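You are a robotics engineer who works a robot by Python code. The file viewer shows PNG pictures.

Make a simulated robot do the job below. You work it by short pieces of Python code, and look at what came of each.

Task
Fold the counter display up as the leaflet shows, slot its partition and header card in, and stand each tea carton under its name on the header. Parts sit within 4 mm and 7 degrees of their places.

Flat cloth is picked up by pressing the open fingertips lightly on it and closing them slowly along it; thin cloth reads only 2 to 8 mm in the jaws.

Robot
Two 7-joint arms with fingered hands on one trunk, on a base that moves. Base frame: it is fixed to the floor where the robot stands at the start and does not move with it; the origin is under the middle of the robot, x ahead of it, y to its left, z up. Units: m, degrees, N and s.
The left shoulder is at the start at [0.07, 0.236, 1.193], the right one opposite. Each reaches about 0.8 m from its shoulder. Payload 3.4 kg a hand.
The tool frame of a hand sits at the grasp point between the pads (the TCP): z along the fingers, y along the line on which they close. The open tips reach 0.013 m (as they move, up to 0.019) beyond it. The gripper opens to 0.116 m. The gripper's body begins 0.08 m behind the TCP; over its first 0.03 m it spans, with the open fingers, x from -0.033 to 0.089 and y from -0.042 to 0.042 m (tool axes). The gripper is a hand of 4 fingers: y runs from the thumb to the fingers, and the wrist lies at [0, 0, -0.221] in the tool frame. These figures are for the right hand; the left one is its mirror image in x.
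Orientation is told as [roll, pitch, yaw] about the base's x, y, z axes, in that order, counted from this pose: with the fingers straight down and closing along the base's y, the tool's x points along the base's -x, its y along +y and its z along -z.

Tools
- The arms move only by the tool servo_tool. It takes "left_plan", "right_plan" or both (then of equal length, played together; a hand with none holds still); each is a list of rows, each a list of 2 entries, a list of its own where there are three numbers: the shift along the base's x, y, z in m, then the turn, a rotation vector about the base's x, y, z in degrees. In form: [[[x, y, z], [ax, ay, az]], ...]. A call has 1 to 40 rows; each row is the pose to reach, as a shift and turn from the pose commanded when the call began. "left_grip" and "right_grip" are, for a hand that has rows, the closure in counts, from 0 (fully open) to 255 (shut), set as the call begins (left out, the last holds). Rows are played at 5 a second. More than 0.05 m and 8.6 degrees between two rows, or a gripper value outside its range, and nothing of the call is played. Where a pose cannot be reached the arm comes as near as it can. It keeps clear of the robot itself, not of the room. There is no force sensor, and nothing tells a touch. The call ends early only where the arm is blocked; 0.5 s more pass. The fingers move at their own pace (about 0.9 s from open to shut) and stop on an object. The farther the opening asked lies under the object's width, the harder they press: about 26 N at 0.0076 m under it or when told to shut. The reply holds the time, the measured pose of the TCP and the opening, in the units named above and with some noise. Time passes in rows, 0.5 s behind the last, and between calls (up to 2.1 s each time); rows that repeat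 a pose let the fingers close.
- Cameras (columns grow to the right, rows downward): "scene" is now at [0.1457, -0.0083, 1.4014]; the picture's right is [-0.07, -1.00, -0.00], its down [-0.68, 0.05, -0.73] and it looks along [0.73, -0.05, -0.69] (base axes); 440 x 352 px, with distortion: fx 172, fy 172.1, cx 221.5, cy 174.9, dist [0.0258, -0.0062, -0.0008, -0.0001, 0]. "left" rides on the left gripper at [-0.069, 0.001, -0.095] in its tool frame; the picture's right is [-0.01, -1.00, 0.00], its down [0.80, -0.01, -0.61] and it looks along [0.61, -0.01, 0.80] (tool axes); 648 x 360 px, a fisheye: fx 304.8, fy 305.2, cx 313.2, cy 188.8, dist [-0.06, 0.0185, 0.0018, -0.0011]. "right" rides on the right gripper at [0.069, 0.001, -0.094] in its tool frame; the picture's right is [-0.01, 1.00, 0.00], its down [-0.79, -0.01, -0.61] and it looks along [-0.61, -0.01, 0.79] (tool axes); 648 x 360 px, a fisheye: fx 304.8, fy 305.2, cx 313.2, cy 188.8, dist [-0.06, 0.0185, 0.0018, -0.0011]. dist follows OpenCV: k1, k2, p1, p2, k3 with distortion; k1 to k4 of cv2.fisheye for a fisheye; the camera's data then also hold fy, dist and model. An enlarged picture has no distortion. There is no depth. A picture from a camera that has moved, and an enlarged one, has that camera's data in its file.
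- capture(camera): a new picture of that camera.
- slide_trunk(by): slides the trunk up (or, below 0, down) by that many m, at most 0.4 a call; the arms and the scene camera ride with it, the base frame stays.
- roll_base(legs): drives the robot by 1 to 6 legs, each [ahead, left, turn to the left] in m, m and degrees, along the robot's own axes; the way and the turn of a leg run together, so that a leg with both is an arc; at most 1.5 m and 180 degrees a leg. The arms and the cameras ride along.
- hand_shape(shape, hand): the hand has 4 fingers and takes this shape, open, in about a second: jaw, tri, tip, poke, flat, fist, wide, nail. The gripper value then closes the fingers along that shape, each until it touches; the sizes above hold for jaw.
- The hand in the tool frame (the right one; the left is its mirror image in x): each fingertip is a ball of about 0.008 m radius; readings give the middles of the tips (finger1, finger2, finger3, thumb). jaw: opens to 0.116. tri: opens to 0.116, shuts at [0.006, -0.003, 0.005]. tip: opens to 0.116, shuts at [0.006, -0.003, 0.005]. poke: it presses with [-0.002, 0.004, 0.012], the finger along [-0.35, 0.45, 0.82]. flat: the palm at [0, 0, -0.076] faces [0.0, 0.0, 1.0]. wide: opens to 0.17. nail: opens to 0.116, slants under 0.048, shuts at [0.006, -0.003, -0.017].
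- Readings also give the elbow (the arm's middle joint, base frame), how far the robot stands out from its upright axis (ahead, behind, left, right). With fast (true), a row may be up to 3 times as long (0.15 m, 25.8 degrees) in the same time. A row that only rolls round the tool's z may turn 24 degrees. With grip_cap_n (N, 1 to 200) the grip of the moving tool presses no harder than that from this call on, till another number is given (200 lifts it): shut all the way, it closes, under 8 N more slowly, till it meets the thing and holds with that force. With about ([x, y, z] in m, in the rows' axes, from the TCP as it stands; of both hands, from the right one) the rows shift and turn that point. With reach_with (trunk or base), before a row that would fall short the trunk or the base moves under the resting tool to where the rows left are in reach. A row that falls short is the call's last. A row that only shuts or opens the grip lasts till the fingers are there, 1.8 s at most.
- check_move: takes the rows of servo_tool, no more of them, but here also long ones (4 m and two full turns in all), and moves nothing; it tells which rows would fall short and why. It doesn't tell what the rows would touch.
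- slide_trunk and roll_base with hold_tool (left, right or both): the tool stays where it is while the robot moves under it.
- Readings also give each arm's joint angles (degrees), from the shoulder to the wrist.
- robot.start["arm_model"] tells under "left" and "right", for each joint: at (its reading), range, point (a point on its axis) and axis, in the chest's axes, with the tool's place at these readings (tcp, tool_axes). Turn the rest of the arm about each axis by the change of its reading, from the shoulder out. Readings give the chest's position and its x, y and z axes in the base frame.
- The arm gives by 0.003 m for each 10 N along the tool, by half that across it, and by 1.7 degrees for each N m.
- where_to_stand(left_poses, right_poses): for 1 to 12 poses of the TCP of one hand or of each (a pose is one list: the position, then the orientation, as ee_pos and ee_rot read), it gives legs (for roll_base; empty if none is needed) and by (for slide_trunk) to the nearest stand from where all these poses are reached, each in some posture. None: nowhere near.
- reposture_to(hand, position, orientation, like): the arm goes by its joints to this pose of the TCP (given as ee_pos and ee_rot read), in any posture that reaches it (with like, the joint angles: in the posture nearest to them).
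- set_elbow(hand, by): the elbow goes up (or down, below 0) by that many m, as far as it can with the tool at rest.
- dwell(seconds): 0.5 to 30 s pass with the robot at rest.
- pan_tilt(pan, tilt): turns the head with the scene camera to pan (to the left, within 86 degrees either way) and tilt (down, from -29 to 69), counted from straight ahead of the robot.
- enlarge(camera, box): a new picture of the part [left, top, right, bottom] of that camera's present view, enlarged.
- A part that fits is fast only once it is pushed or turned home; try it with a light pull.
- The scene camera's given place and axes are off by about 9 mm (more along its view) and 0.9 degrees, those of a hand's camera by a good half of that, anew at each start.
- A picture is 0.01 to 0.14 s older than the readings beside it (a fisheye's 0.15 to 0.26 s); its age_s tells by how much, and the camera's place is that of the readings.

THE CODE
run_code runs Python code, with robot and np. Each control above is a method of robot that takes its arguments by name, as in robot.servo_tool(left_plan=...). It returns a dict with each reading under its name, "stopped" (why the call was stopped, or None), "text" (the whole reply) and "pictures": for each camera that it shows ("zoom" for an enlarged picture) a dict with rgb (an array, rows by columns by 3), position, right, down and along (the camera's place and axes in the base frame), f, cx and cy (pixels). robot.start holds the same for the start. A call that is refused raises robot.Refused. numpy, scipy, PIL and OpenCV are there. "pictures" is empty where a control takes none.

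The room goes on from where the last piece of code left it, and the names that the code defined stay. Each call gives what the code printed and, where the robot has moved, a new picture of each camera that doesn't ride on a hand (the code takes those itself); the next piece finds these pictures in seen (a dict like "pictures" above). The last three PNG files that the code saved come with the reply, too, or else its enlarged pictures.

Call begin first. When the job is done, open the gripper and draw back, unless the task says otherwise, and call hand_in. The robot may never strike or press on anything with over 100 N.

Request:
begin()

```text
The code runs in /workdir/runs/start0.
clock: 0.0
left_ee_pos: [0.5575, 0.0618, 1.1524]
left_ee_rot: [0.2, 0.1, 0.0]
left_grip_width: 0.1159
left_shape: jaw
left_fingertips: [[-0.0193, 0.0661, 0.0049], [0.0192, 0.0661, 0.0054], [0.019, -0.0658, 0.0048], [-0.0187, -0.0655, 0.005]]
left_joint angles: [103.7, 7.7, -75.6, 51.2, -89.3, 111.0, -44.6]
left_elbow: [0.3375, 0.2458, 1.2665]
right_ee_pos: [0.3664, -0.3665, 1.0815]
right_ee_rot: [0.2, 0.2, 0.0]
right_grip_width: 0.116
right_shape: jaw
right_fingertips: [[0.0191, 0.0659, 0.0049], [-0.0188, 0.0656, 0.0049], [-0.0193, -0.066, 0.005], [0.0184, -0.0661, 0.0042]]
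right_joint angles: [42.8, 80.8, -18.1, 120.2, -83.1, 114.9, 126.4]
right_elbow: [0.1272, -0.502, 1.1732]
trunk travel left (down, up): [-0.7, 0.24]
robot x, y, heading: [0.0032, -0.0039, -0.0]
stands out: [0.653, 0.263, 0.317, 0.576]
chest position: [0.0032, -0.001, 1.1944]
chest axes: [[1.0, 0.0, -0.0027], [0.0, 1.0, 0.0013], [0.0027, -0.0013, 1.0]]
head pan, tilt: [-4.0, 43.2]
at 0 s; pictures: scene
```

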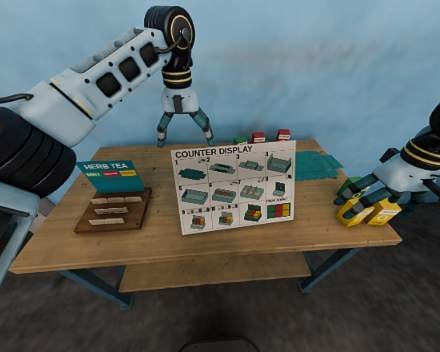

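```python
from PIL import Image
import cv2
def sv(p,name,scale=1):
    im=Image.fromarray(p['rgb'].astype(np.uint8))
    if scale!=1: im=im.resize((int(im.width*scale),int(im.height*scale)),Image.LANCZOS)
    im.save(name)
r=robot.enlarge(camera='scene',box=[165,135,305,240])
print(r['text'])
print({k:v for k,v in r['pictures']['zoom'].items() if k!='rgb'}, r['pictures']['zoom']['rgb'].shape)
sv(r['pictures']['zoom'],'a.png')
r=robot.enlarge(camera='scene',box=[60,150,170,240]);sv(r['pictures']['zoom'],'b.png')
r=robot.enlarge(camera='scene',box=[220,115,420,245]);sv(r['pictures']['zoom'],'c.png')
print(robot.start.keys())
print(robot.start['arm_model'])
```

```text
3.16 times; it has an f, cx and cy of its own
{'position': array([ 0.1457, -0.0083,  1.4014]), 'right': array([-0.0706, -0.9975, -0.0011]), 'down': array([-0.6844,  0.0492, -0.7274]), 'along': array([ 0.7257, -0.0506, -0.6862]), 'f': 542.9, 'cx': 177.8, 'cy': 135.6, 'age_s': 0.123} (351, 440, 3)
dict_keys(['stopped', 'text', 'clock', 'left_ee_pos', 'left_ee_rot', 'left_grip_width', 'left_shape', 'left_fingertips', 'left_joint angles', 'left_elbow', 'right_ee_pos', 'right_ee_rot', 'right_grip_width', 'right_shape', 'right_fingertips', 'right_joint angles', 'right_elbow', 'trunk travel left (down, up)', 'robot x, y, heading', 'stands out', 'chest position', 'chest axes', 'head pan, tilt', 'pictures', 'arm_model'])
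{'left': {'at': [103.72, 7.7, -75.6, 51.22, -89.28, 110.99, -44.62], 'range': [[-66.0, 170.0], [-23.0, 147.0], [-147.0, 147.0], [2.0, 144.0], [-164.0, 164.0], [-115.0, 115.0], [-172.0, 172.0]], 'point': [[0.0668, 0.1708, 0.0], [0.0668, 0.2377, 0.0], [0.1457, 0.2487, 0.0194], [0.3318, 0.2469, 0.0728], [0.4156, 0.2026, 0.1083], [0.5507, 0.0656, 0.1831], [0.5509, 0.0655, 0.1281]], 'axis': [[0.0, -1.0, 0.0013], [-0.2398, 0.0013, 0.9708], [-0.9621, -0.1343, -0.2375], [0.2647, -0.2477, -0.932], [-0.6543, 0.6639, -0.3622], [0.7117, 0.7025, 0.002], [-0.0044, 0.0017, 1.0]], 'slides': [False, False, False, False, False, False, False], 'tcp': [0.5516, 0.0653, -0.0383], 'tool_axes': [[-1.0, -0.0001, -0.0044], [0.0, 1.0, -0.0017], [0.0044, -0.0017, -1.0]]}, 'right': {'at': [42.81, 80.83, -18.15, 120.17, -83.11, 114.91, 126.44], 'range': [[-66.0, 170.0], [-23.0, 147.0], [-147.0, 147.0], [2.0, 144.0], [-164.0, 164.0], [-115.0, 115.0], [-172.0, 172.0]], 'point': [[0.0668, -0.1676, 0.0005], [0.0668, -0.2345, 0.0006], [0.0757, -0.3155, -0.0089], [0.1224, -0.5031, -0.0188], [0.2088, -0.4745, 0.0255], [0.359, -0.3631, 0.1129], [0.3593, -0.3632, 0.0579]], 'axis': [[0.0, -1.0, 0.0013], [-0.7317, -0.0009, -0.6816], [0.1086, -0.9874, -0.1153], [-0.4115, -0.1503, 0.8989], [0.7277, 0.5396, 0.4233], [-0.5941, 0.8043, -0.004], [0.0043, -0.0018, -1.0]], 'slides': [False, False, False, False, False, False, False], 'tcp': [0.36, -0.3635, -0.1085], 'tool_axes': [[-1.0, -0.0002, -0.0043], [-0.0002, 1.0, -0.0018], [0.0043, -0.0018, -1.0]]}}
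at 0 s; pictures: a.png, b.png, c.png
```

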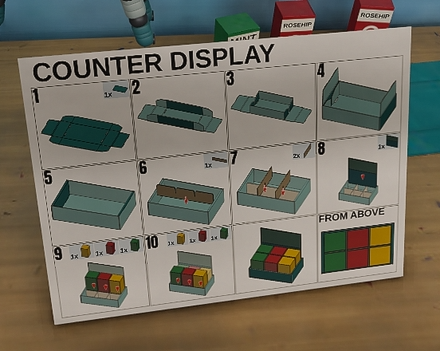

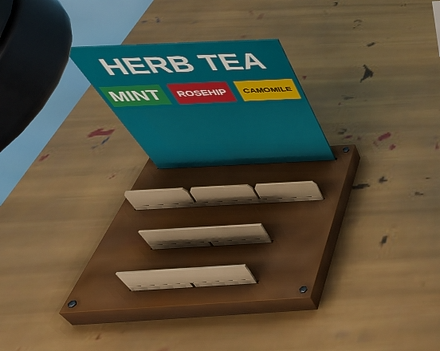

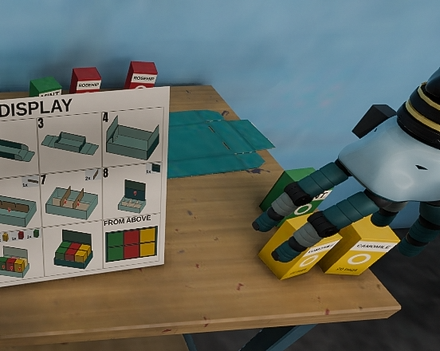

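```python
def zoom(cam,box):
    return robot.enlarge(camera=cam,box=box)['pictures']['zoom']
a=zoom('scene',[170,153,238,190]); sv(a,'a.png',2.5)
print(a['rgb'].shape,a['f'])
a=zoom('scene',[232,146,300,186]); sv(a,'b.png',2.5)
a=zoom('scene',[174,179,242,215]); sv(a,'c.png',2.5)
```

```text
(351, 440, 3) 1115.2
at 0 s; pictures: a.png, b.png, c.png
```

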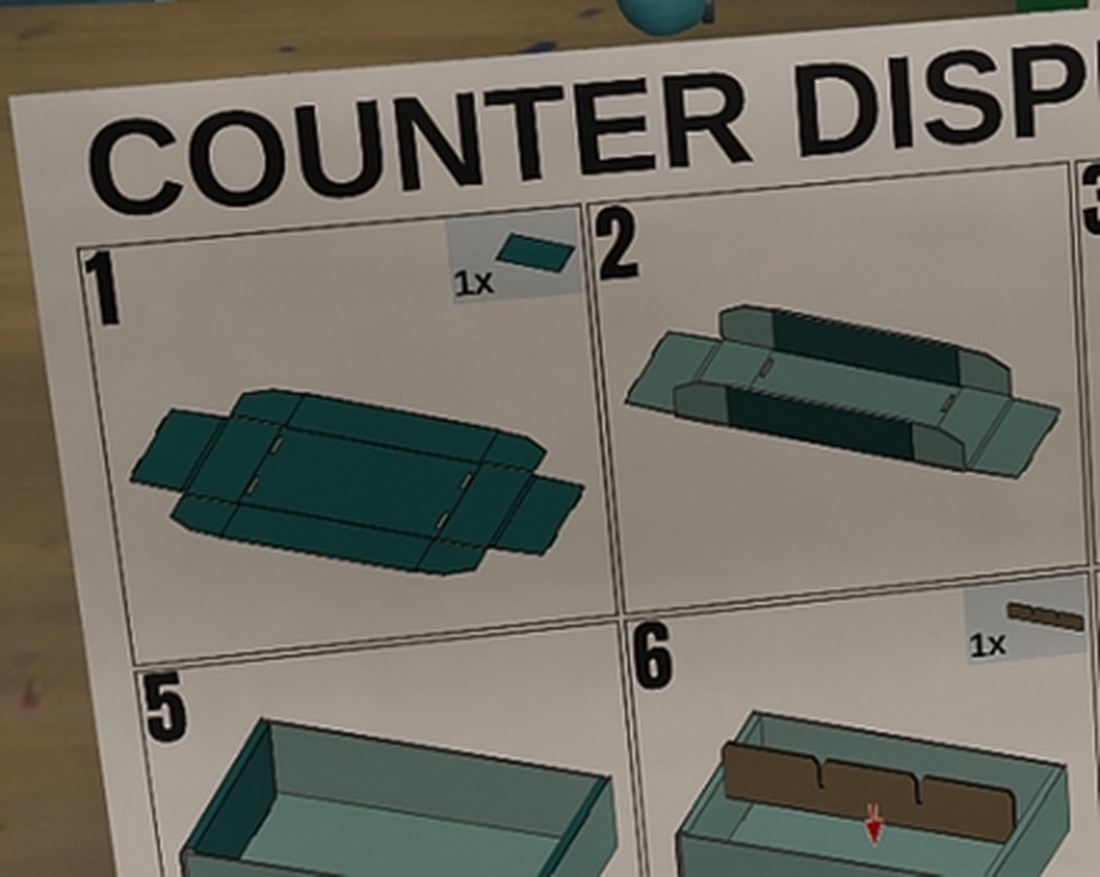

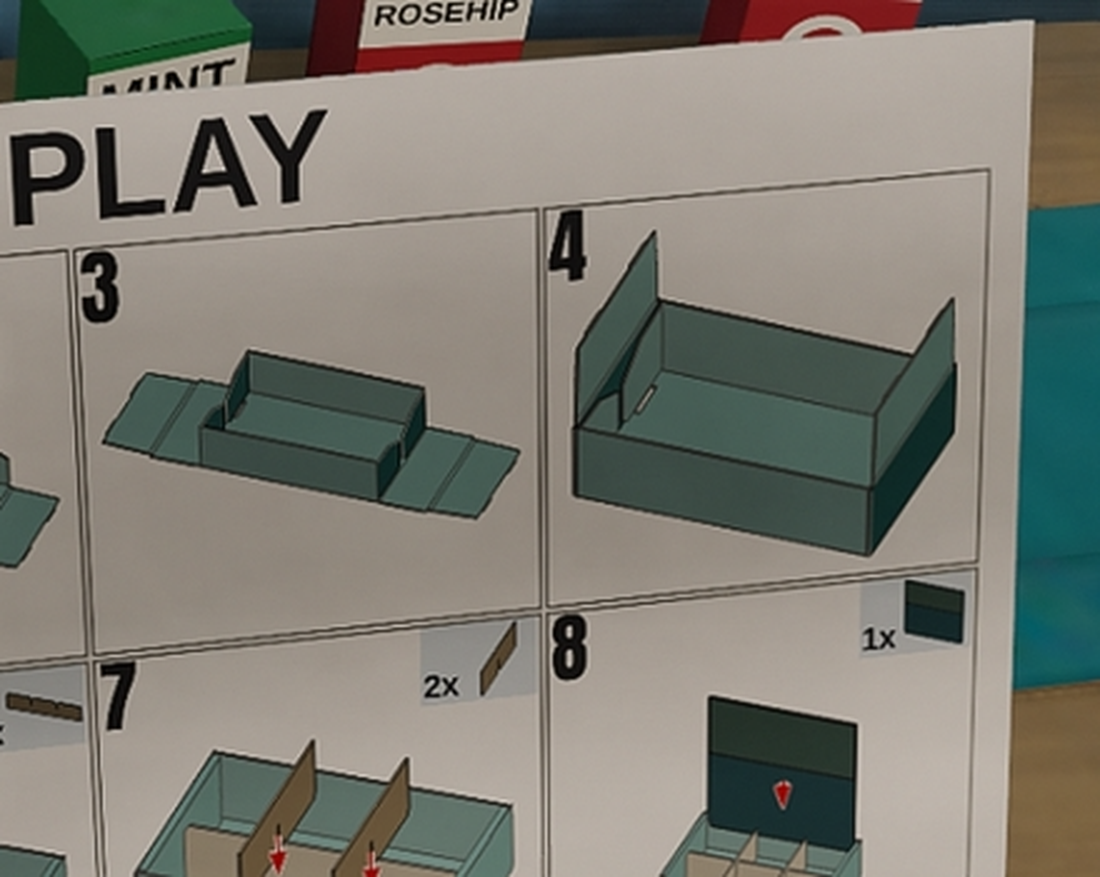

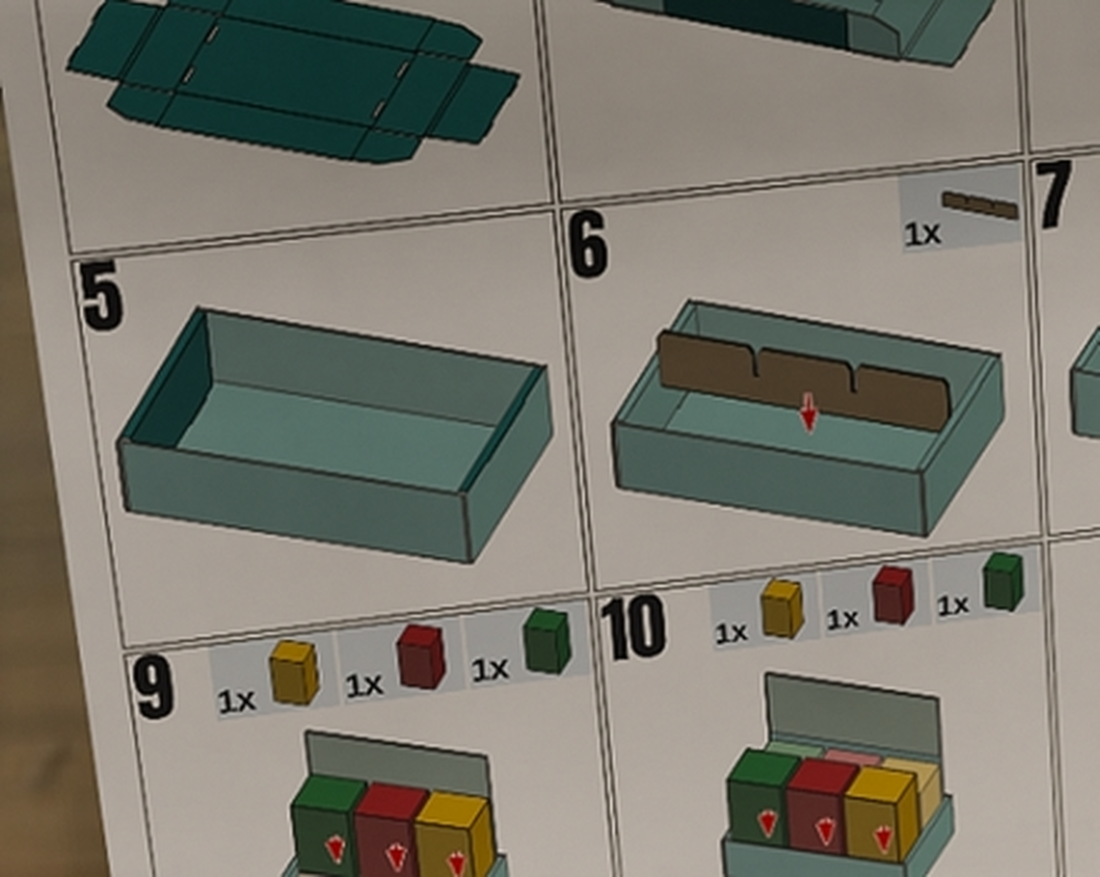

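```python
a=zoom('scene',[232,175,300,205]); sv(a,'a.png',2.5)
a=zoom('scene',[232,192,300,232]); sv(a,'b.png',2.5)
a=zoom('scene',[176,200,244,238]); sv(a,'c.png',2.5)
```

```text
at 0 s; pictures: a.png, b.png, c.png
```

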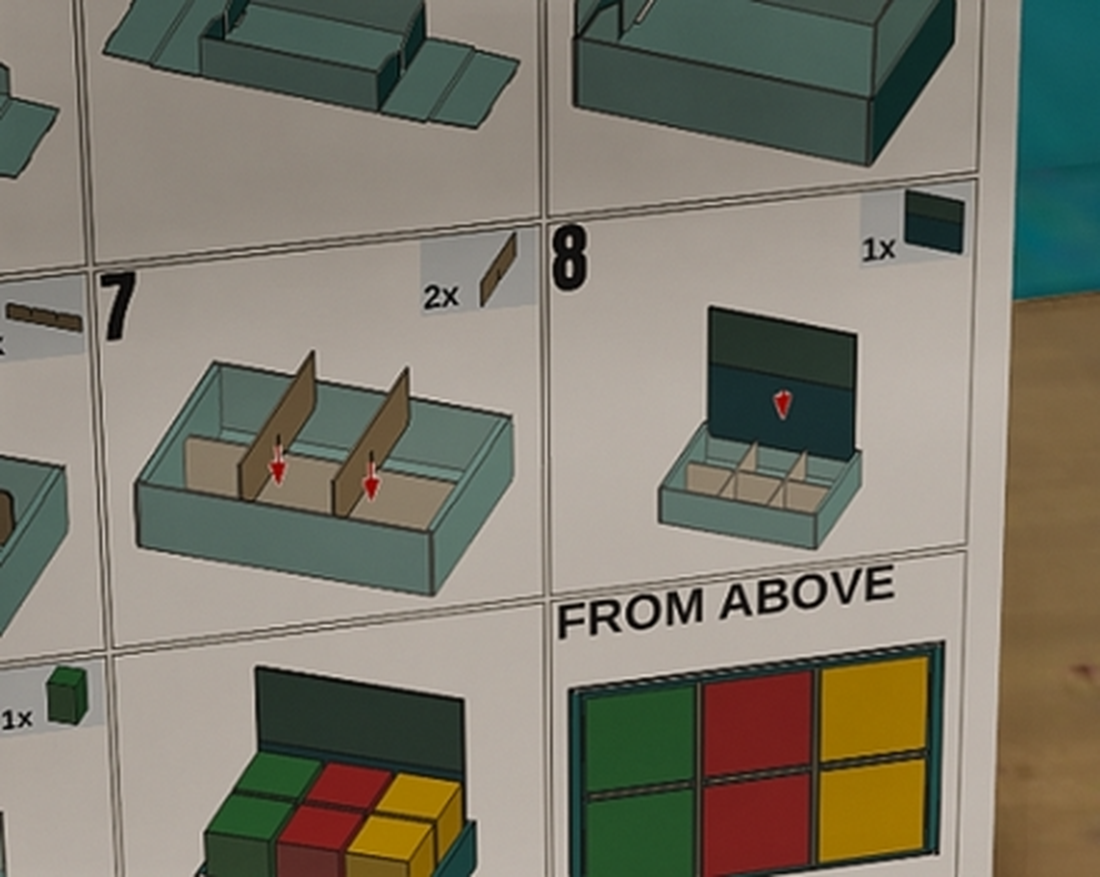

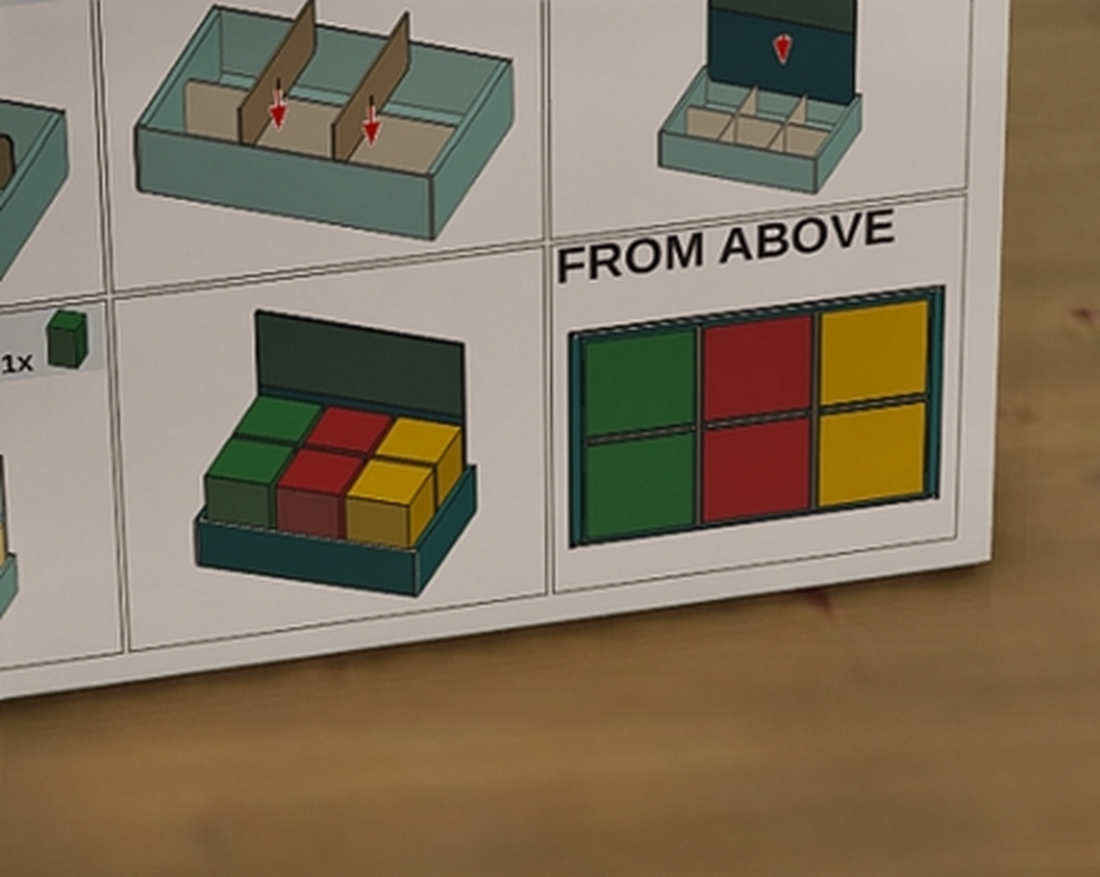

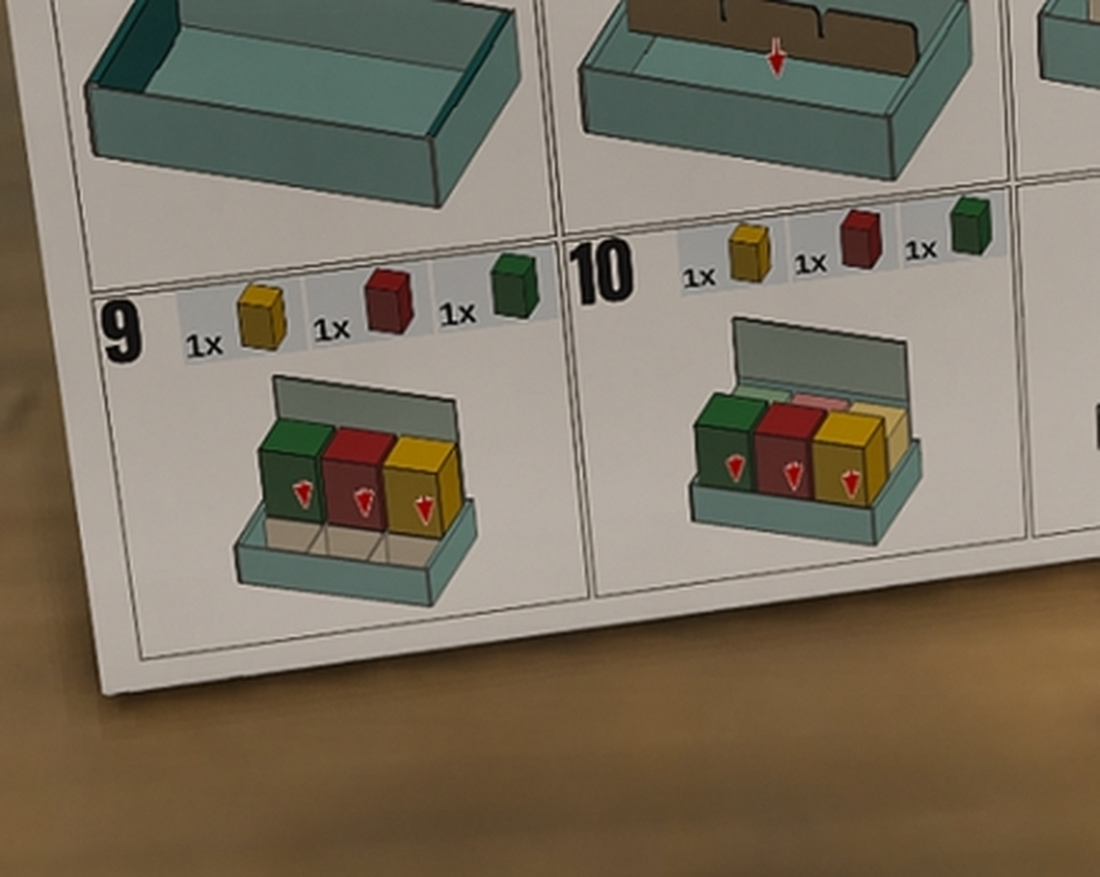

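```python
def cap(c):
    return robot.capture(camera=c)['pictures'][c]
L=cap('left');R=cap('right');S=cap('scene')
sv(L,'a.png',1.6);sv(R,'b.png',1.6);sv(S,'c.png',2.5)
for p in (L,R,S): print({k:v for k,v in p.items() if k!='rgb'})
```

```text
{'position': array([0.6274, 0.0609, 1.2462]), 'right': array([ 0.0102, -1.    , -0.0011]), 'down': array([-0.7938, -0.0088,  0.6081]), 'along': array([-0.608 , -0.0053, -0.7939]), 'f': 304.8, 'cx': 313.2, 'cy': 188.8, 'fy': 305.2, 'dist': array([-0.06  ,  0.0185,  0.0018, -0.0011]), 'model': 'fisheye', 'age_s': 0.194}
{'position': array([ 0.2962, -0.3651,  1.1763]), 'right': array([0.0086, 1.    , 0.001 ]), 'down': array([ 0.7957, -0.0074,  0.6056]), 'along': array([ 0.6056, -0.0045, -0.7957]), 'f': 304.8, 'cx': 313.2, 'cy': 188.8, 'fy': 305.2, 'dist': array([-0.06  ,  0.0185,  0.0018, -0.0011]), 'model': 'fisheye', 'age_s': 0.206}
{'position': array([ 0.1457, -0.0083,  1.4014]), 'right': array([-0.0706, -0.9975, -0.0011]), 'down': array([-0.6844,  0.0492, -0.7274]), 'along': array([ 0.7257, -0.0506, -0.6862]), 'f': 172.0, 'cx': 221.5, 'cy': 174.9, 'fy': 172.1, 'dist': array([ 0.0258, -0.0062, -0.0008, -0.0001,  0.    ]), 'model': 'radial', 'age_s': 0.123}
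at 0 s; pictures: a.png, b.png, c.png
```

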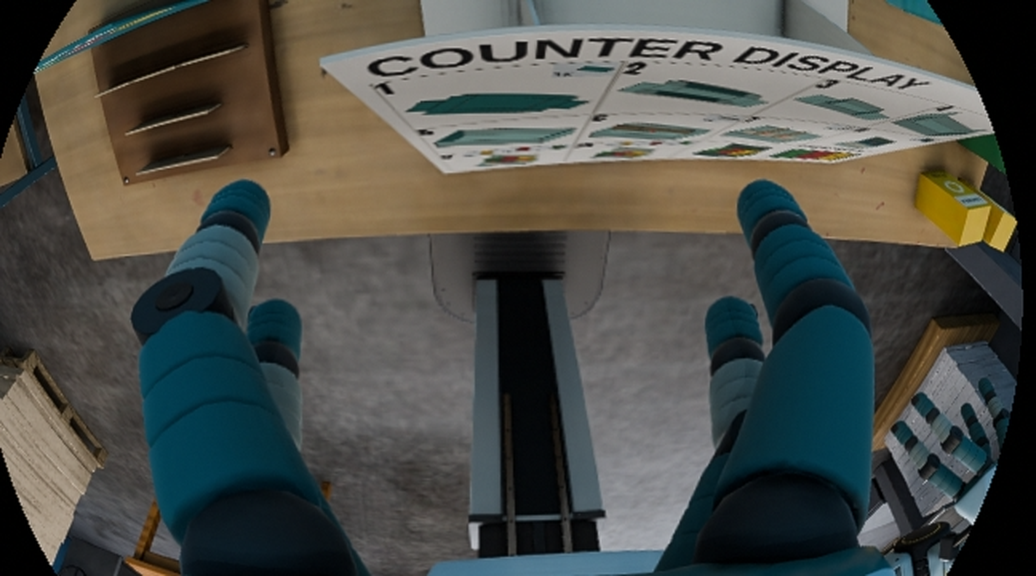

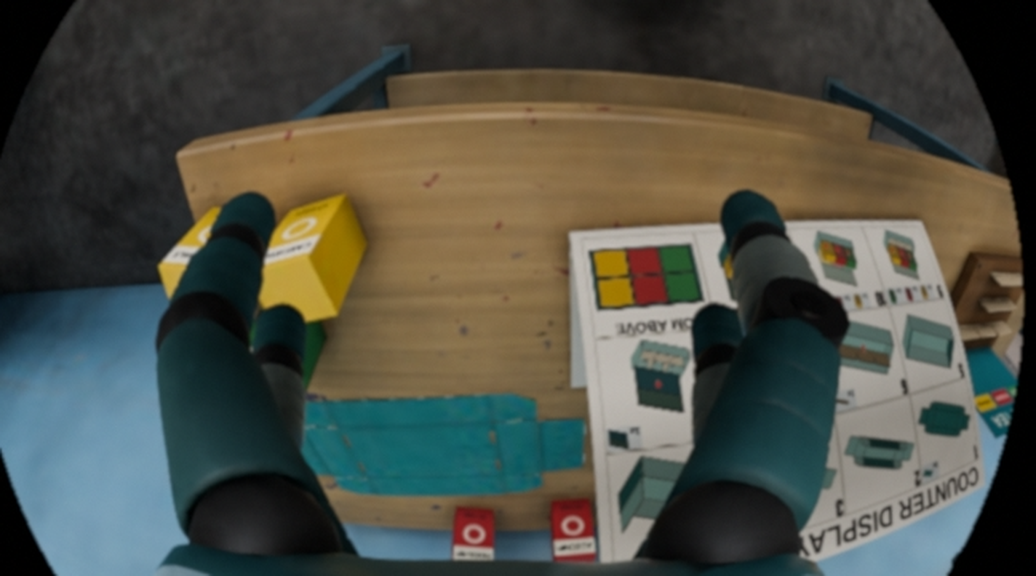

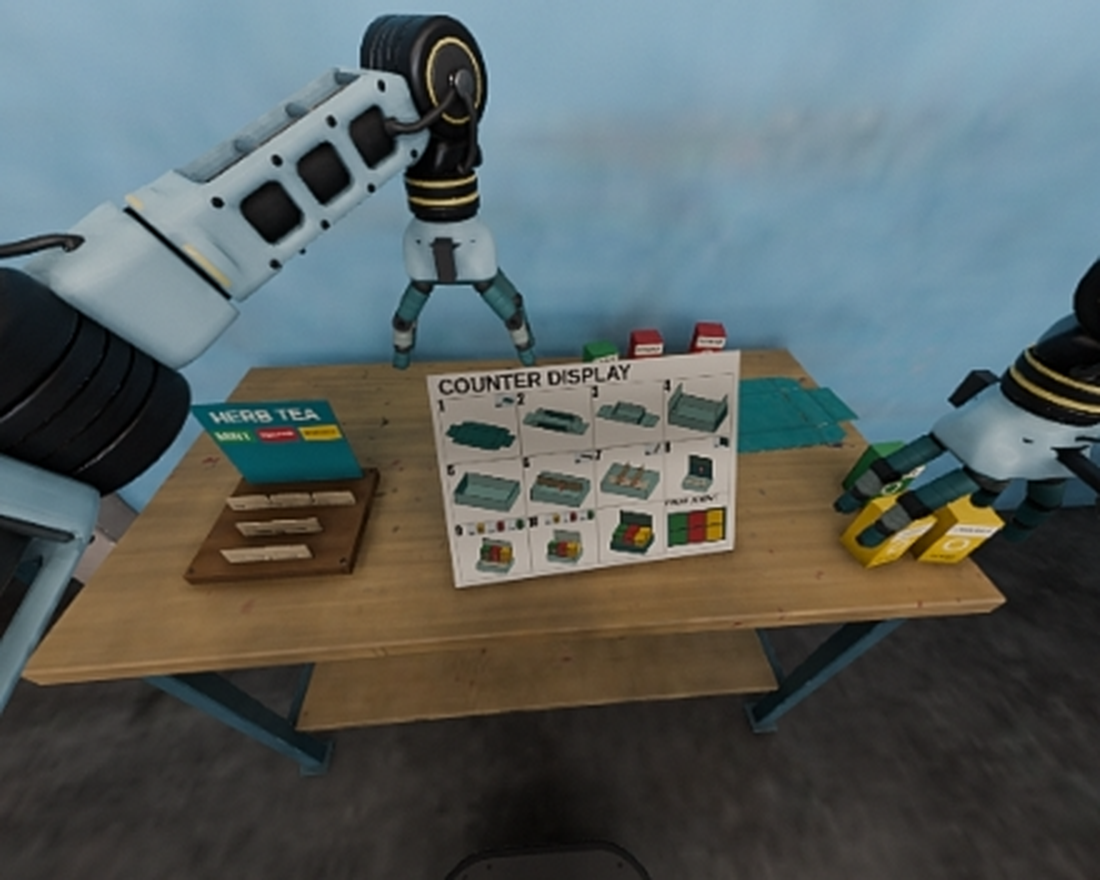

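```python
lib = r'''
import numpy as np, cv2
from PIL import Image, ImageDraw
from scipy.spatial.transform import Rotation as Rot
np.set_printoptions(precision=4,suppress=True,linewidth=150)
def camR(p):
    M=np.array([p['right'],p['down'],p['along']],float)
    u,s,vt=np.linalg.svd(M); return u@vt
def Kof(p): return np.array([[p['f'],0,p['cx']],[0,p.get('fy',p['f']),p['cy']],[0,0,1.]])
def rays(p,uv):
    uv=np.array(uv,float).reshape(-1,2)
    x=(uv[:,0]-p['cx'])/p['f']; y=(uv[:,1]-p['cy'])/p.get('fy',p['f'])
    m=p.get('model')
    if m=='fisheye':
        td=np.hypot(x,y); t=td.copy(); k=p['dist']
        for i in range(30):
            t=td/(1+k[0]*t**2+k[1]*t**4+k[2]*t**6+k[3]*t**8)
        s=np.sin(t)/np.maximum(td,1e-9)
        d=np.stack([x*s,y*s,np.cos(t)],1)
    elif m=='radial':
        q=cv2.undistortPoints(uv.reshape(-1,1,2),Kof(p),np.array(p['dist'])).reshape(-1,2)
        d=np.c_[q,np.ones(len(q))]
    else: d=np.stack([x,y,np.ones(len(x))],1)
    d=d@camR(p); return d/np.linalg.norm(d,axis=1,keepdims=True)
def proj(p,X):
    X=np.array(X,float).reshape(-1,3); c=(X-p['position'])@camR(p).T
    m=p.get('model')
    if m=='fisheye':
        r=np.hypot(c[:,0],c[:,1]); t=np.arctan2(r,c[:,2]); k=p['dist']
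        td=t*(1+k[0]*t**2+k[1]*t**4+k[2]*t**6+k[3]*t**8)
        td=np.where(t>1.5,10,td)
        x=c[:,0]/np.maximum(r,1e-9)*td; y=c[:,1]/np.maximum(r,1e-9)*td
    else:
        z=np.maximum(c[:,2],1e-4); x=c[:,0]/z; y=c[:,1]/z
        if m=='radial':
            k=p['dist']; r2=x*x+y*y; g=1+k[0]*r2+k[1]*r2**2+k[4]*r2**3
            bad=r2>4.5
            x,y=x*g+2*k[2]*x*y+k[3]*(r2+2*x*x), y*g+k[2]*(r2+2*y*y)+2*k[3]*x*y
            x=np.where(bad,100,x)
    return np.stack([x*p['f']+p['cx'],y*p.get('fy',p['f'])+p['cy']],1)
def onz(p,uv,z):
    d=rays(p,uv); t=(z-p['position'][2])/d[:,2]
    return np.squeeze(p['position']+d*t[:,None])
def onplane(p,uv,P0,n):
    d=rays(p,uv); n=np.array(n,float); t=((np.array(P0)-p['position'])@n)/(d@n)
    return np.squeeze(p['position']+d*t[:,None])
def tri(*obs):
    A=np.zeros((3,3));b=np.zeros(3);ds=[]
    for p,uv in obs:
        d=rays(p,uv)[0]; M=np.eye(3)-np.outer(d,d); A+=M; b+=M@p['position']; ds.append((M,p['position']))
    X=np.linalg.solve(A,b); return X,np.array([np.linalg.norm(M@(X-o)) for M,o in ds])
def sv(p,name,scale=1):
    a=p['rgb'] if isinstance(p,dict) else p
    im=Image.fromarray(a.astype(np.uint8))
    if scale!=1: im=im.resize((int(im.width*scale),int(im.height*scale)),Image.BICUBIC)
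    im.save(name)
def ortho(p,x0,x1,y0,y1,z,res=0.001,grid=0.05):
    xs=np.arange(x1,x0,-res); ys=np.arange(y1,y0,-res)
    Y,X=np.meshgrid(ys,xs); P=np.stack([X.ravel(),Y.ravel(),np.full(X.size,z)],1)
    uv=proj(p,P).astype(np.float32)
    im=cv2.remap(p['rgb'].astype(np.uint8),uv[:,0].reshape(X.shape),uv[:,1].reshape(X.shape),cv2.INTER_CUBIC)
    if grid:
        for gx in np.arange(np.ceil(x0/grid)*grid,x1,grid):
            r=int(round((x1-gx)/res)); cv2.putText(im,'%.2f'%gx,(0,r-2),0,0.4,(255,255,255),1)
            for gy in np.arange(np.ceil(y0/grid)*grid,y1,grid):
                c=int(round((y1-gy)/res)); cv2.drawMarker(im,(c,r),(255,255,255),cv2.MARKER_CROSS,5,1)
        for gy in np.arange(np.ceil(y0/grid)*grid,y1,grid):
            c=int(round((y1-gy)/res)); cv2.putText(im,'%.2f'%gy,(c-16,10),0,0.35,(255,255,255),1)
    return im
R0=np.diag([-1.,1,-1])
def rpy2R(r): return Rot.from_euler('xyz',r,degrees=True).as_matrix()@R0
def R2rpy(R): return Rot.from_matrix(R@R0.T).as_euler('xyz',degrees=True)
'''
open('lib.py','w').write(lib); exec(lib)
L0,Rr0,S0=L,R,S
print(tri((S,[733/2.5,549/2.5]),(R,[570/1.6,232/1.6])))
print(tri((S,[456/2.5,587/2.5]),(R,[920/1.6,221/1.6]),(L,[444/1.6,172/1.6])))
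print(tri((S,[428/2.5,376/2.5]),(R,[984/1.6,490/1.6]),(L,[321/1.6,61/1.6])))
print(tri((S,[1005/2.5,598/2.5]),(R,[178/1.6,158/1.6])))
print(tri((S,[25/2.5,676/2.5]),(L,[92/1.6,260/1.6])))
```

```text
(array([ 0.4926, -0.3088,  0.8199]), array([0.0013, 0.0013]))
(array([0.4563, 0.1114, 0.8207]), array([0.0015, 0.0017, 0.0024]))
(array([0.6066, 0.1202, 1.0851]), array([0.0022, 0.0014, 0.0017]))
(array([ 0.4073, -0.688 ,  0.787 ]), array([0.0031, 0.0031]))
(array([0.3794, 0.6164, 0.833 ]), array([0.0052, 0.0052]))
at 0 s; pictures: none, as the robot has not moved
```

```python
r=robot.slide_trunk(by=0.22); print(r['text'])
r=robot.pan_tilt(pan=-10,tilt=50)
S=cap('scene'); sv(S,'a.png',2.5)
R=cap('right'); sv(R,'b.png',1.6)
sv(ortho(S,0.3,1.15,-0.8,0.75,0.82,res=0.0014,grid=0.1),'c.png')
```

```text
clock: 3.3
left_ee_pos: [0.5581, 0.0609, 1.3713]
left_ee_rot: [0.2, 0.2, 0.0]
left_grip_width: 0.1159
left_shape: jaw
left_fingertips: [[-0.0193, 0.0661, 0.0049], [0.0192, 0.0661, 0.0054], [0.019, -0.0658, 0.0048], [-0.0187, -0.0655, 0.005]]
left_joint angles: [103.7, 7.7, -75.8, 51.2, -89.2, 110.9, -44.6]
left_elbow: [0.3353, 0.2449, 1.4879]
right_ee_pos: [0.3663, -0.3672, 1.3017]
right_ee_rot: [0.2, 0.2, 0.0]
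right_grip_width: 0.116
right_shape: jaw
right_fingertips: [[0.0191, 0.0659, 0.0049], [-0.0188, 0.0656, 0.0049], [-0.0193, -0.066, 0.005], [0.0184, -0.0661, 0.0042]]
right_joint angles: [42.1, 80.8, -17.6, 120.2, -83.2, 114.8, 126.4]
right_elbow: [0.1242, -0.5054, 1.3956]
trunk travel left (down, up): [-0.92, 0.02]
robot x, y, heading: [0.0032, -0.0039, -0.0]
stands out: [0.655, 0.263, 0.316, 0.576]
chest position: [0.0037, -0.0016, 1.4131]
chest axes: [[1.0, 0.0, -0.0029], [0.0, 1.0, 0.0014], [0.0029, -0.0014, 1.0]]
head pan, tilt: [-4.0, 43.2]
at 4 s; pictures: scene, a.png, b.png, c.png
```

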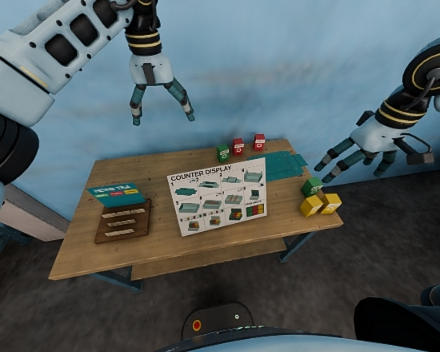

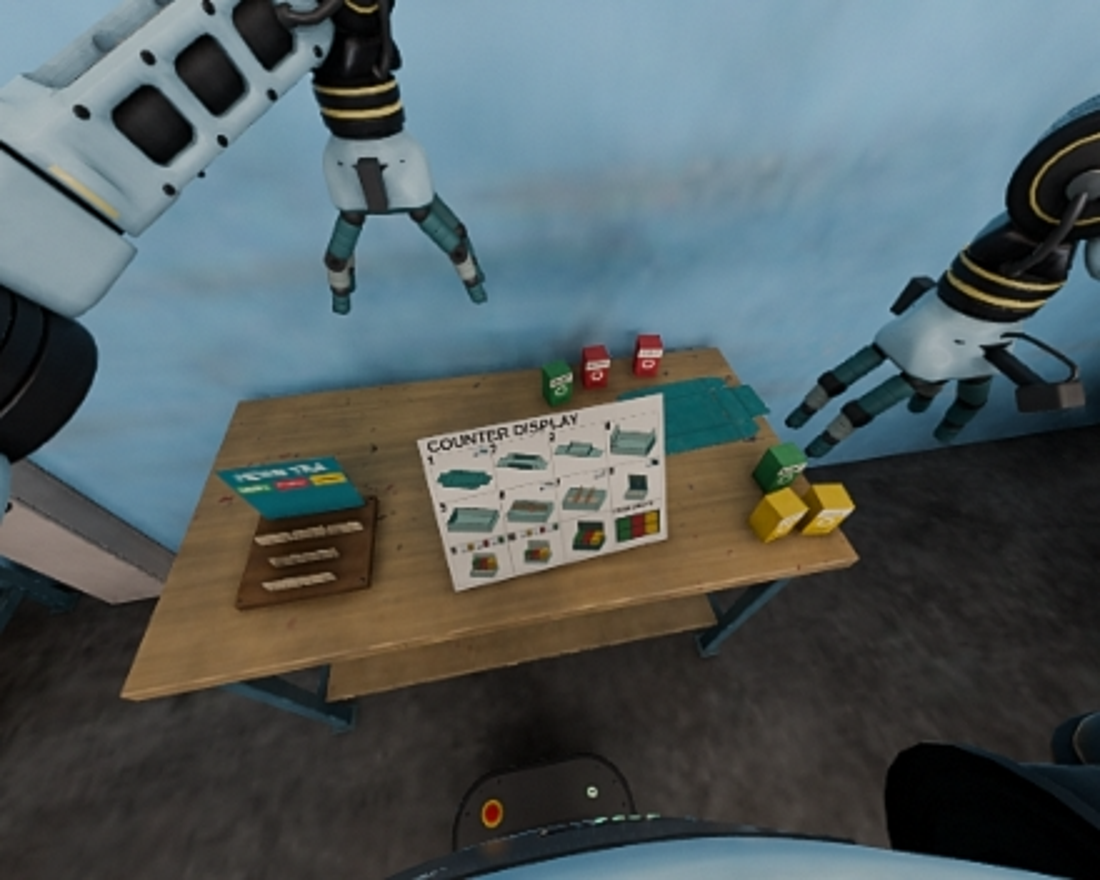

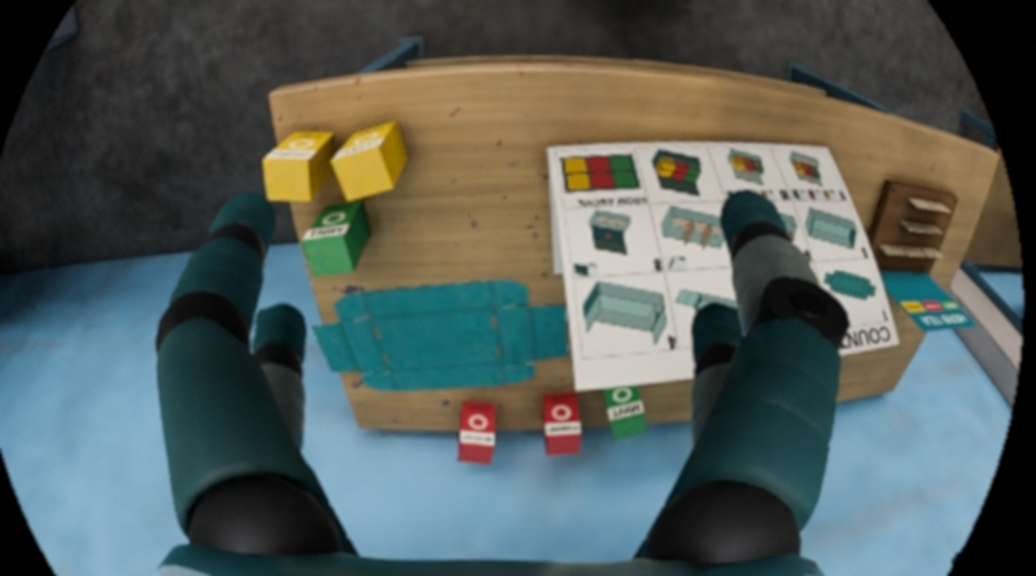

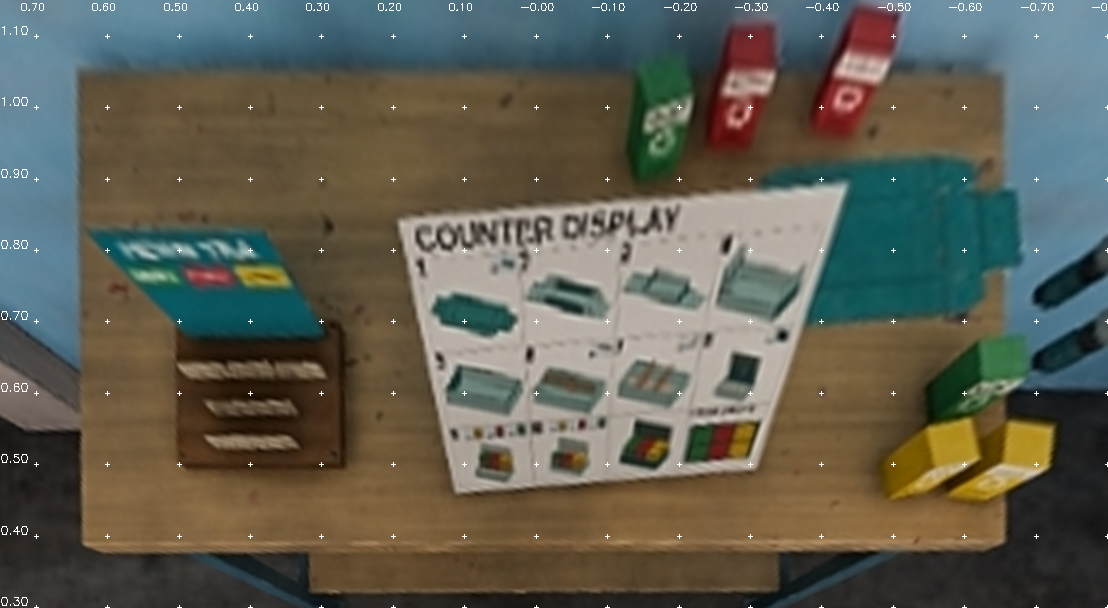

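```python
S1=S
robot.pan_tilt(pan=-60,tilt=50); A=cap('scene')
robot.pan_tilt(pan=60,tilt=50); B=cap('scene')
robot.pan_tilt(pan=-10,tilt=60)
sv(np.hstack([B['rgb'],A['rgb']]),'a.png',1.5)
print(tri((S0,[315/2.5,772/2.5]),(S1,[343/2.5,730/2.5])))
print(onz(S1,[[343/2.5,730/2.5],[707/2.5,656/2.5]],0))
print(tri((S0,[298/2.5,727/2.5]),(S1,[328/2.5,697/2.5])))
print(onz(S1,[[520/2.5,765/2.5],[580/2.5,755/2.5]],0.25))
```

```text
(array([ 0.4353,  0.6311, -0.0938]), array([0.0008, 0.0008]))
[[ 0.4197  0.5952  0.    ]
 [ 0.4181 -0.5955  0.    ]]
(array([0.4693, 0.572 , 0.2017]), array([0.0028, 0.0028]))
[[ 0.2217  0.0552  0.25  ]
 [ 0.215  -0.097   0.25  ]]
at 10 s; pictures: scene, a.png
```

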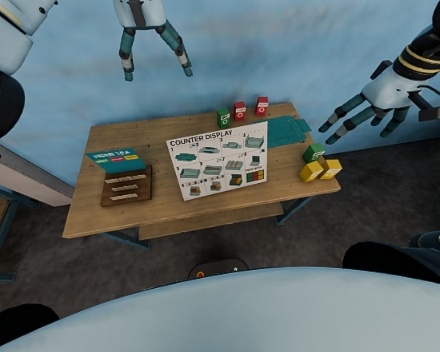

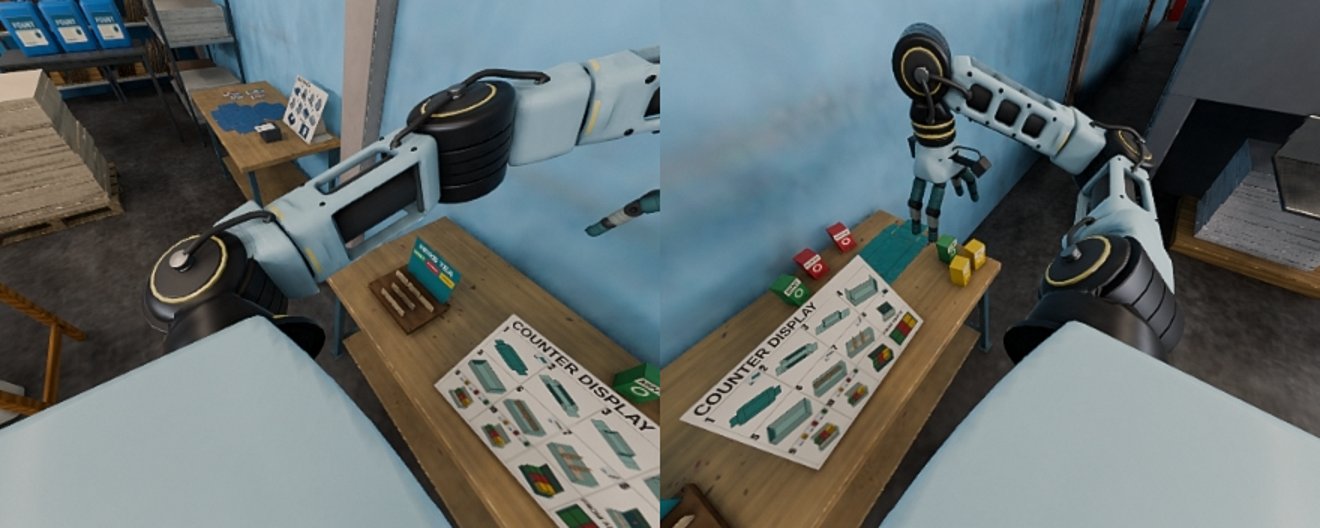

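```python
lib2 = r'''
CMD={}
LAST={}
def sync(r,hands=('left','right')):
    for h in hands:
        CMD[h]=[np.array(r[h+'_ee_pos'],float),rpy2R(r[h+'_ee_rot'])]
    LAST['r']=r
def meas(h,r=None):
    r=r or LAST['r']; return np.array(r[h+'_ee_pos'],float),rpy2R(r[h+'_ee_rot'])
def st(r=None,hands=('left','right')):
    r=r or LAST['r']
    for h in hands:
        p,R=meas(h,r); e=p-CMD[h][0]; a=np.degrees(Rot.from_matrix(R@CMD[h][1].T).as_rotvec())
        print(h,p,r[h+'_ee_rot'],'w',r[h+'_grip_width'],'err mm',np.round(e*1000,1),'deg',np.round(a,1),'q',np.round(r[h+'_joint angles']).astype(int),'elb',np.round(r[h+'_elbow'],2))
    if r['stopped']: print('STOPPED',r['stopped'])
def nsteps(a,b,v,w):
    d=np.linalg.norm(b[0]-a[0]); an=np.degrees(Rot.from_matrix(b[1]@a[1].T).magnitude())
    return max(1,int(np.ceil(max(d/v,an/w)-1e-6)))
def lerp(a,b,t):
    rv=Rot.from_matrix(b[1]@a[1].T).as_rotvec()
    return [a[0]+(b[0]-a[0])*t,Rot.from_rotvec(rv*t).as_matrix()@a[1]]
def norm_wp(h,wps):
    out=[];cur=CMD[h]
    for w in wps:
        if isinstance(w,(tuple,list)) and len(w)==2:
            p=cur[0] if w[0] is None else np.array(w[0],float)
            R=cur[1] if w[1] is None else np.array(w[1],float)
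            if R.shape==(3,): R=rpy2R(R)
        else: p=np.array(w,float);R=cur[1]
        cur=[p,R]; out.append(cur)
    return out
def rows_of(h,poses):
    p0,Rr=CMD[h]
    return [[(p-p0).tolist(),np.degrees(Rot.from_matrix(R@Rr.T).as_rotvec()).tolist()] for p,R in poses]
def expand(W,v,w):
    hs=list(W); n=len(W[hs[0]]); cur={h:CMD[h] for h in hs}; out={h:[] for h in hs}
    for i in range(n):
        k=max(nsteps(cur[h],W[h][i],v,w) for h in hs)
        for h in hs:
            out[h]+=[lerp(cur[h],W[h][i],(j+1)/k) for j in range(k)]; cur[h]=W[h][i]
    return out
def play(left=None,right=None,v=0.03,w=7,lg=None,rg=None,cap_n=None,quiet=False,hold=0,**kw):
    W={}
    if left is not None: W['left']=norm_wp('left',left)
    if right is not None: W['right']=norm_wp('right',right)
    n=max(len(x) for x in W.values())
    for h in W: W[h]+= [W[h][-1]]*(n-len(W[h]))
    P=expand(W,v,w)
    for h in P: P[h]+=[P[h][-1]]*hold
    n=len(list(P.values())[0]); i=0; ok=True
    while i<n:
        j=min(n,i+40)
        for h in P:
            for k in range(i,j):
                if np.degrees(Rot.from_matrix(P[h][k][1]@CMD[h][1].T).magnitude())>150: j=min(j,k)
        a=dict(kw)
        for h in P: a[h+'_plan']=rows_of(h,P[h][i:j])
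        if i==0:
            if lg is not None: a['left_grip']=int(lg)
            if rg is not None: a['right_grip']=int(rg)
            if cap_n is not None: a['grip_cap_n']=cap_n
        r=robot.servo_tool(**a); LAST['r']=r
        for h in P: CMD[h]=[P[h][j-1][0].copy(),P[h][j-1][1].copy()]
        if r['stopped']:
            st(r,list(P)); print(r['text'][:400]); sync(r,list(P)); ok=False
            raise RuntimeError('stopped')
        i=j
    if not quiet: st(r,list(P))
    return r
def go(h,p=None,R=None,g=None,**kw):
    if h=='left': return play(left=[(p,R)],lg=g,**kw)
    return play(right=[(p,R)],rg=g,**kw)
def path(h,wps,g=None,**kw):
    if h=='left': return play(left=wps,lg=g,**kw)
    return play(right=wps,rg=g,**kw)
def rel(h,d,**kw): return go(h,CMD[h][0]+np.array(d,float),**kw)
def chk(h,wps):
    W=norm_wp(h,wps); r=robot.check_move(**{h+'_plan':rows_of(h,W)}); print(r['text']); return r
def cap(c): return robot.capture(camera=c)['pictures'][c]
def zoom(cam,box): return robot.enlarge(camera=cam,box=[int(b) for b in box])['pictures']['zoom']
def zoomat(cam,X,half=40,p=None):
    p=p or cap(cam); u,v=proj(p,X)[0]; H,Wd=p['rgb'].shape[:2]; hw=half; hh=half*H/Wd
    u=min(max(u,hw),Wd-hw); v=min(max(v,hh),H-hh)
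    return zoom(cam,[u-hw,v-hh,u+hw,v+hh])
def Rzy(z,y):
    z=np.array(z,float);z/=np.linalg.norm(z); y=np.array(y,float);y=y-z*(y@z);y/=np.linalg.norm(y)
    return np.stack([np.cross(y,z),y,z],1)
def rot(ax,deg):
    ax=np.array(ax,float); return Rot.from_rotvec(ax/np.linalg.norm(ax)*np.radians(deg)).as_matrix()
def tips(h,r=None):
    r=r or LAST['r']; p,R=meas(h,r); return p+np.array(r[h+'_fingertips'])@R.T
def shape(h,s):
    r=robot.hand_shape(shape=s,hand=h); LAST['r']=r; return r
def repo(h,p,R,like=None):
    R=np.array(R,float); o=R if R.shape==(3,) else R2rpy(R)
    a=dict(hand=h,position=[float(x) for x in p],orientation=[float(x) for x in o])
    if like is not None: a['like']=[float(x) for x in like]
    r=robot.reposture_to(**a); LAST['r']=r; CMD[h]=[np.array(p,float),rpy2R(o)]; st(r,[h]); return r
'''
open('lib2.py','w').write(lib2); exec(lib2)
r=robot.roll_base(legs=[[0,-0.42,0],[0.1,0,0]]); sync(r); print(r['text'])
robot.pan_tilt(pan=0,tilt=48)
```

```text
clock: 15.1
left_ee_pos: [0.6575, -0.3618, 1.3719]
left_ee_rot: [0.0, 0.0, 0.3]
left_grip_width: 0.1159
left_shape: jaw
left_fingertips: [[-0.0193, 0.0661, 0.0049], [0.0192, 0.0661, 0.0054], [0.019, -0.0658, 0.0048], [-0.0187, -0.0655, 0.005]]
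left_joint angles: [103.7, 7.6, -75.8, 51.0, -89.2, 110.9, -44.8]
left_elbow: [0.4339, -0.1795, 1.4855]
right_ee_pos: [0.466, -0.7917, 1.3017]
right_ee_rot: [0.1, 0.1, 0.2]
right_grip_width: 0.116
right_shape: jaw
right_fingertips: [[0.0191, 0.0659, 0.0049], [-0.0188, 0.0656, 0.0049], [-0.0193, -0.066, 0.005], [0.0184, -0.0661, 0.0042]]
right_joint angles: [42.3, 80.6, -17.7, 120.1, -83.2, 115.0, 126.4]
right_elbow: [0.2286, -0.9284, 1.3912]
trunk travel left (down, up): [-0.921, 0.019]
robot x, y, heading: [0.0981, -0.4272, 0.1]
stands out: [0.654, 0.263, 0.316, 0.576]
chest position: [0.1026, -0.4279, 1.413]
chest axes: [[1.0, 0.0022, -0.0022], [-0.0022, 1.0, 0.0015], [0.0022, -0.0014, 1.0]]
head pan, tilt: [-10.1, 59.9]
at 16 s; pictures: scene
```

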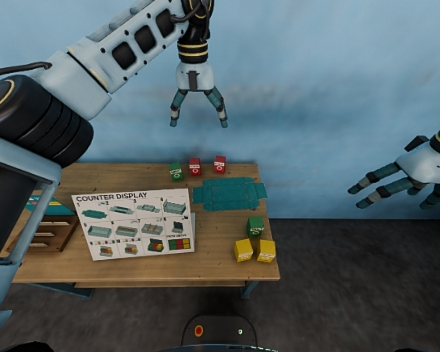

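```python
S2=cap('scene'); Z2=zoom('scene',[186,158,274,228])
r=robot.slide_trunk(by=-0.2); sync(r)
robot.pan_tilt(pan=0,tilt=42)
S3=cap('scene')
Z3=zoomat('scene',[0.8,-0.46,0.82],56,S3)
sv(Z3,'a.png',2.5)
sv(ortho(Z2,0.66,0.98,-0.72,-0.2,0.822,res=0.0005,grid=0.05),'b.png')
```

```text
at 20 s; pictures: scene, a.png, b.png
```

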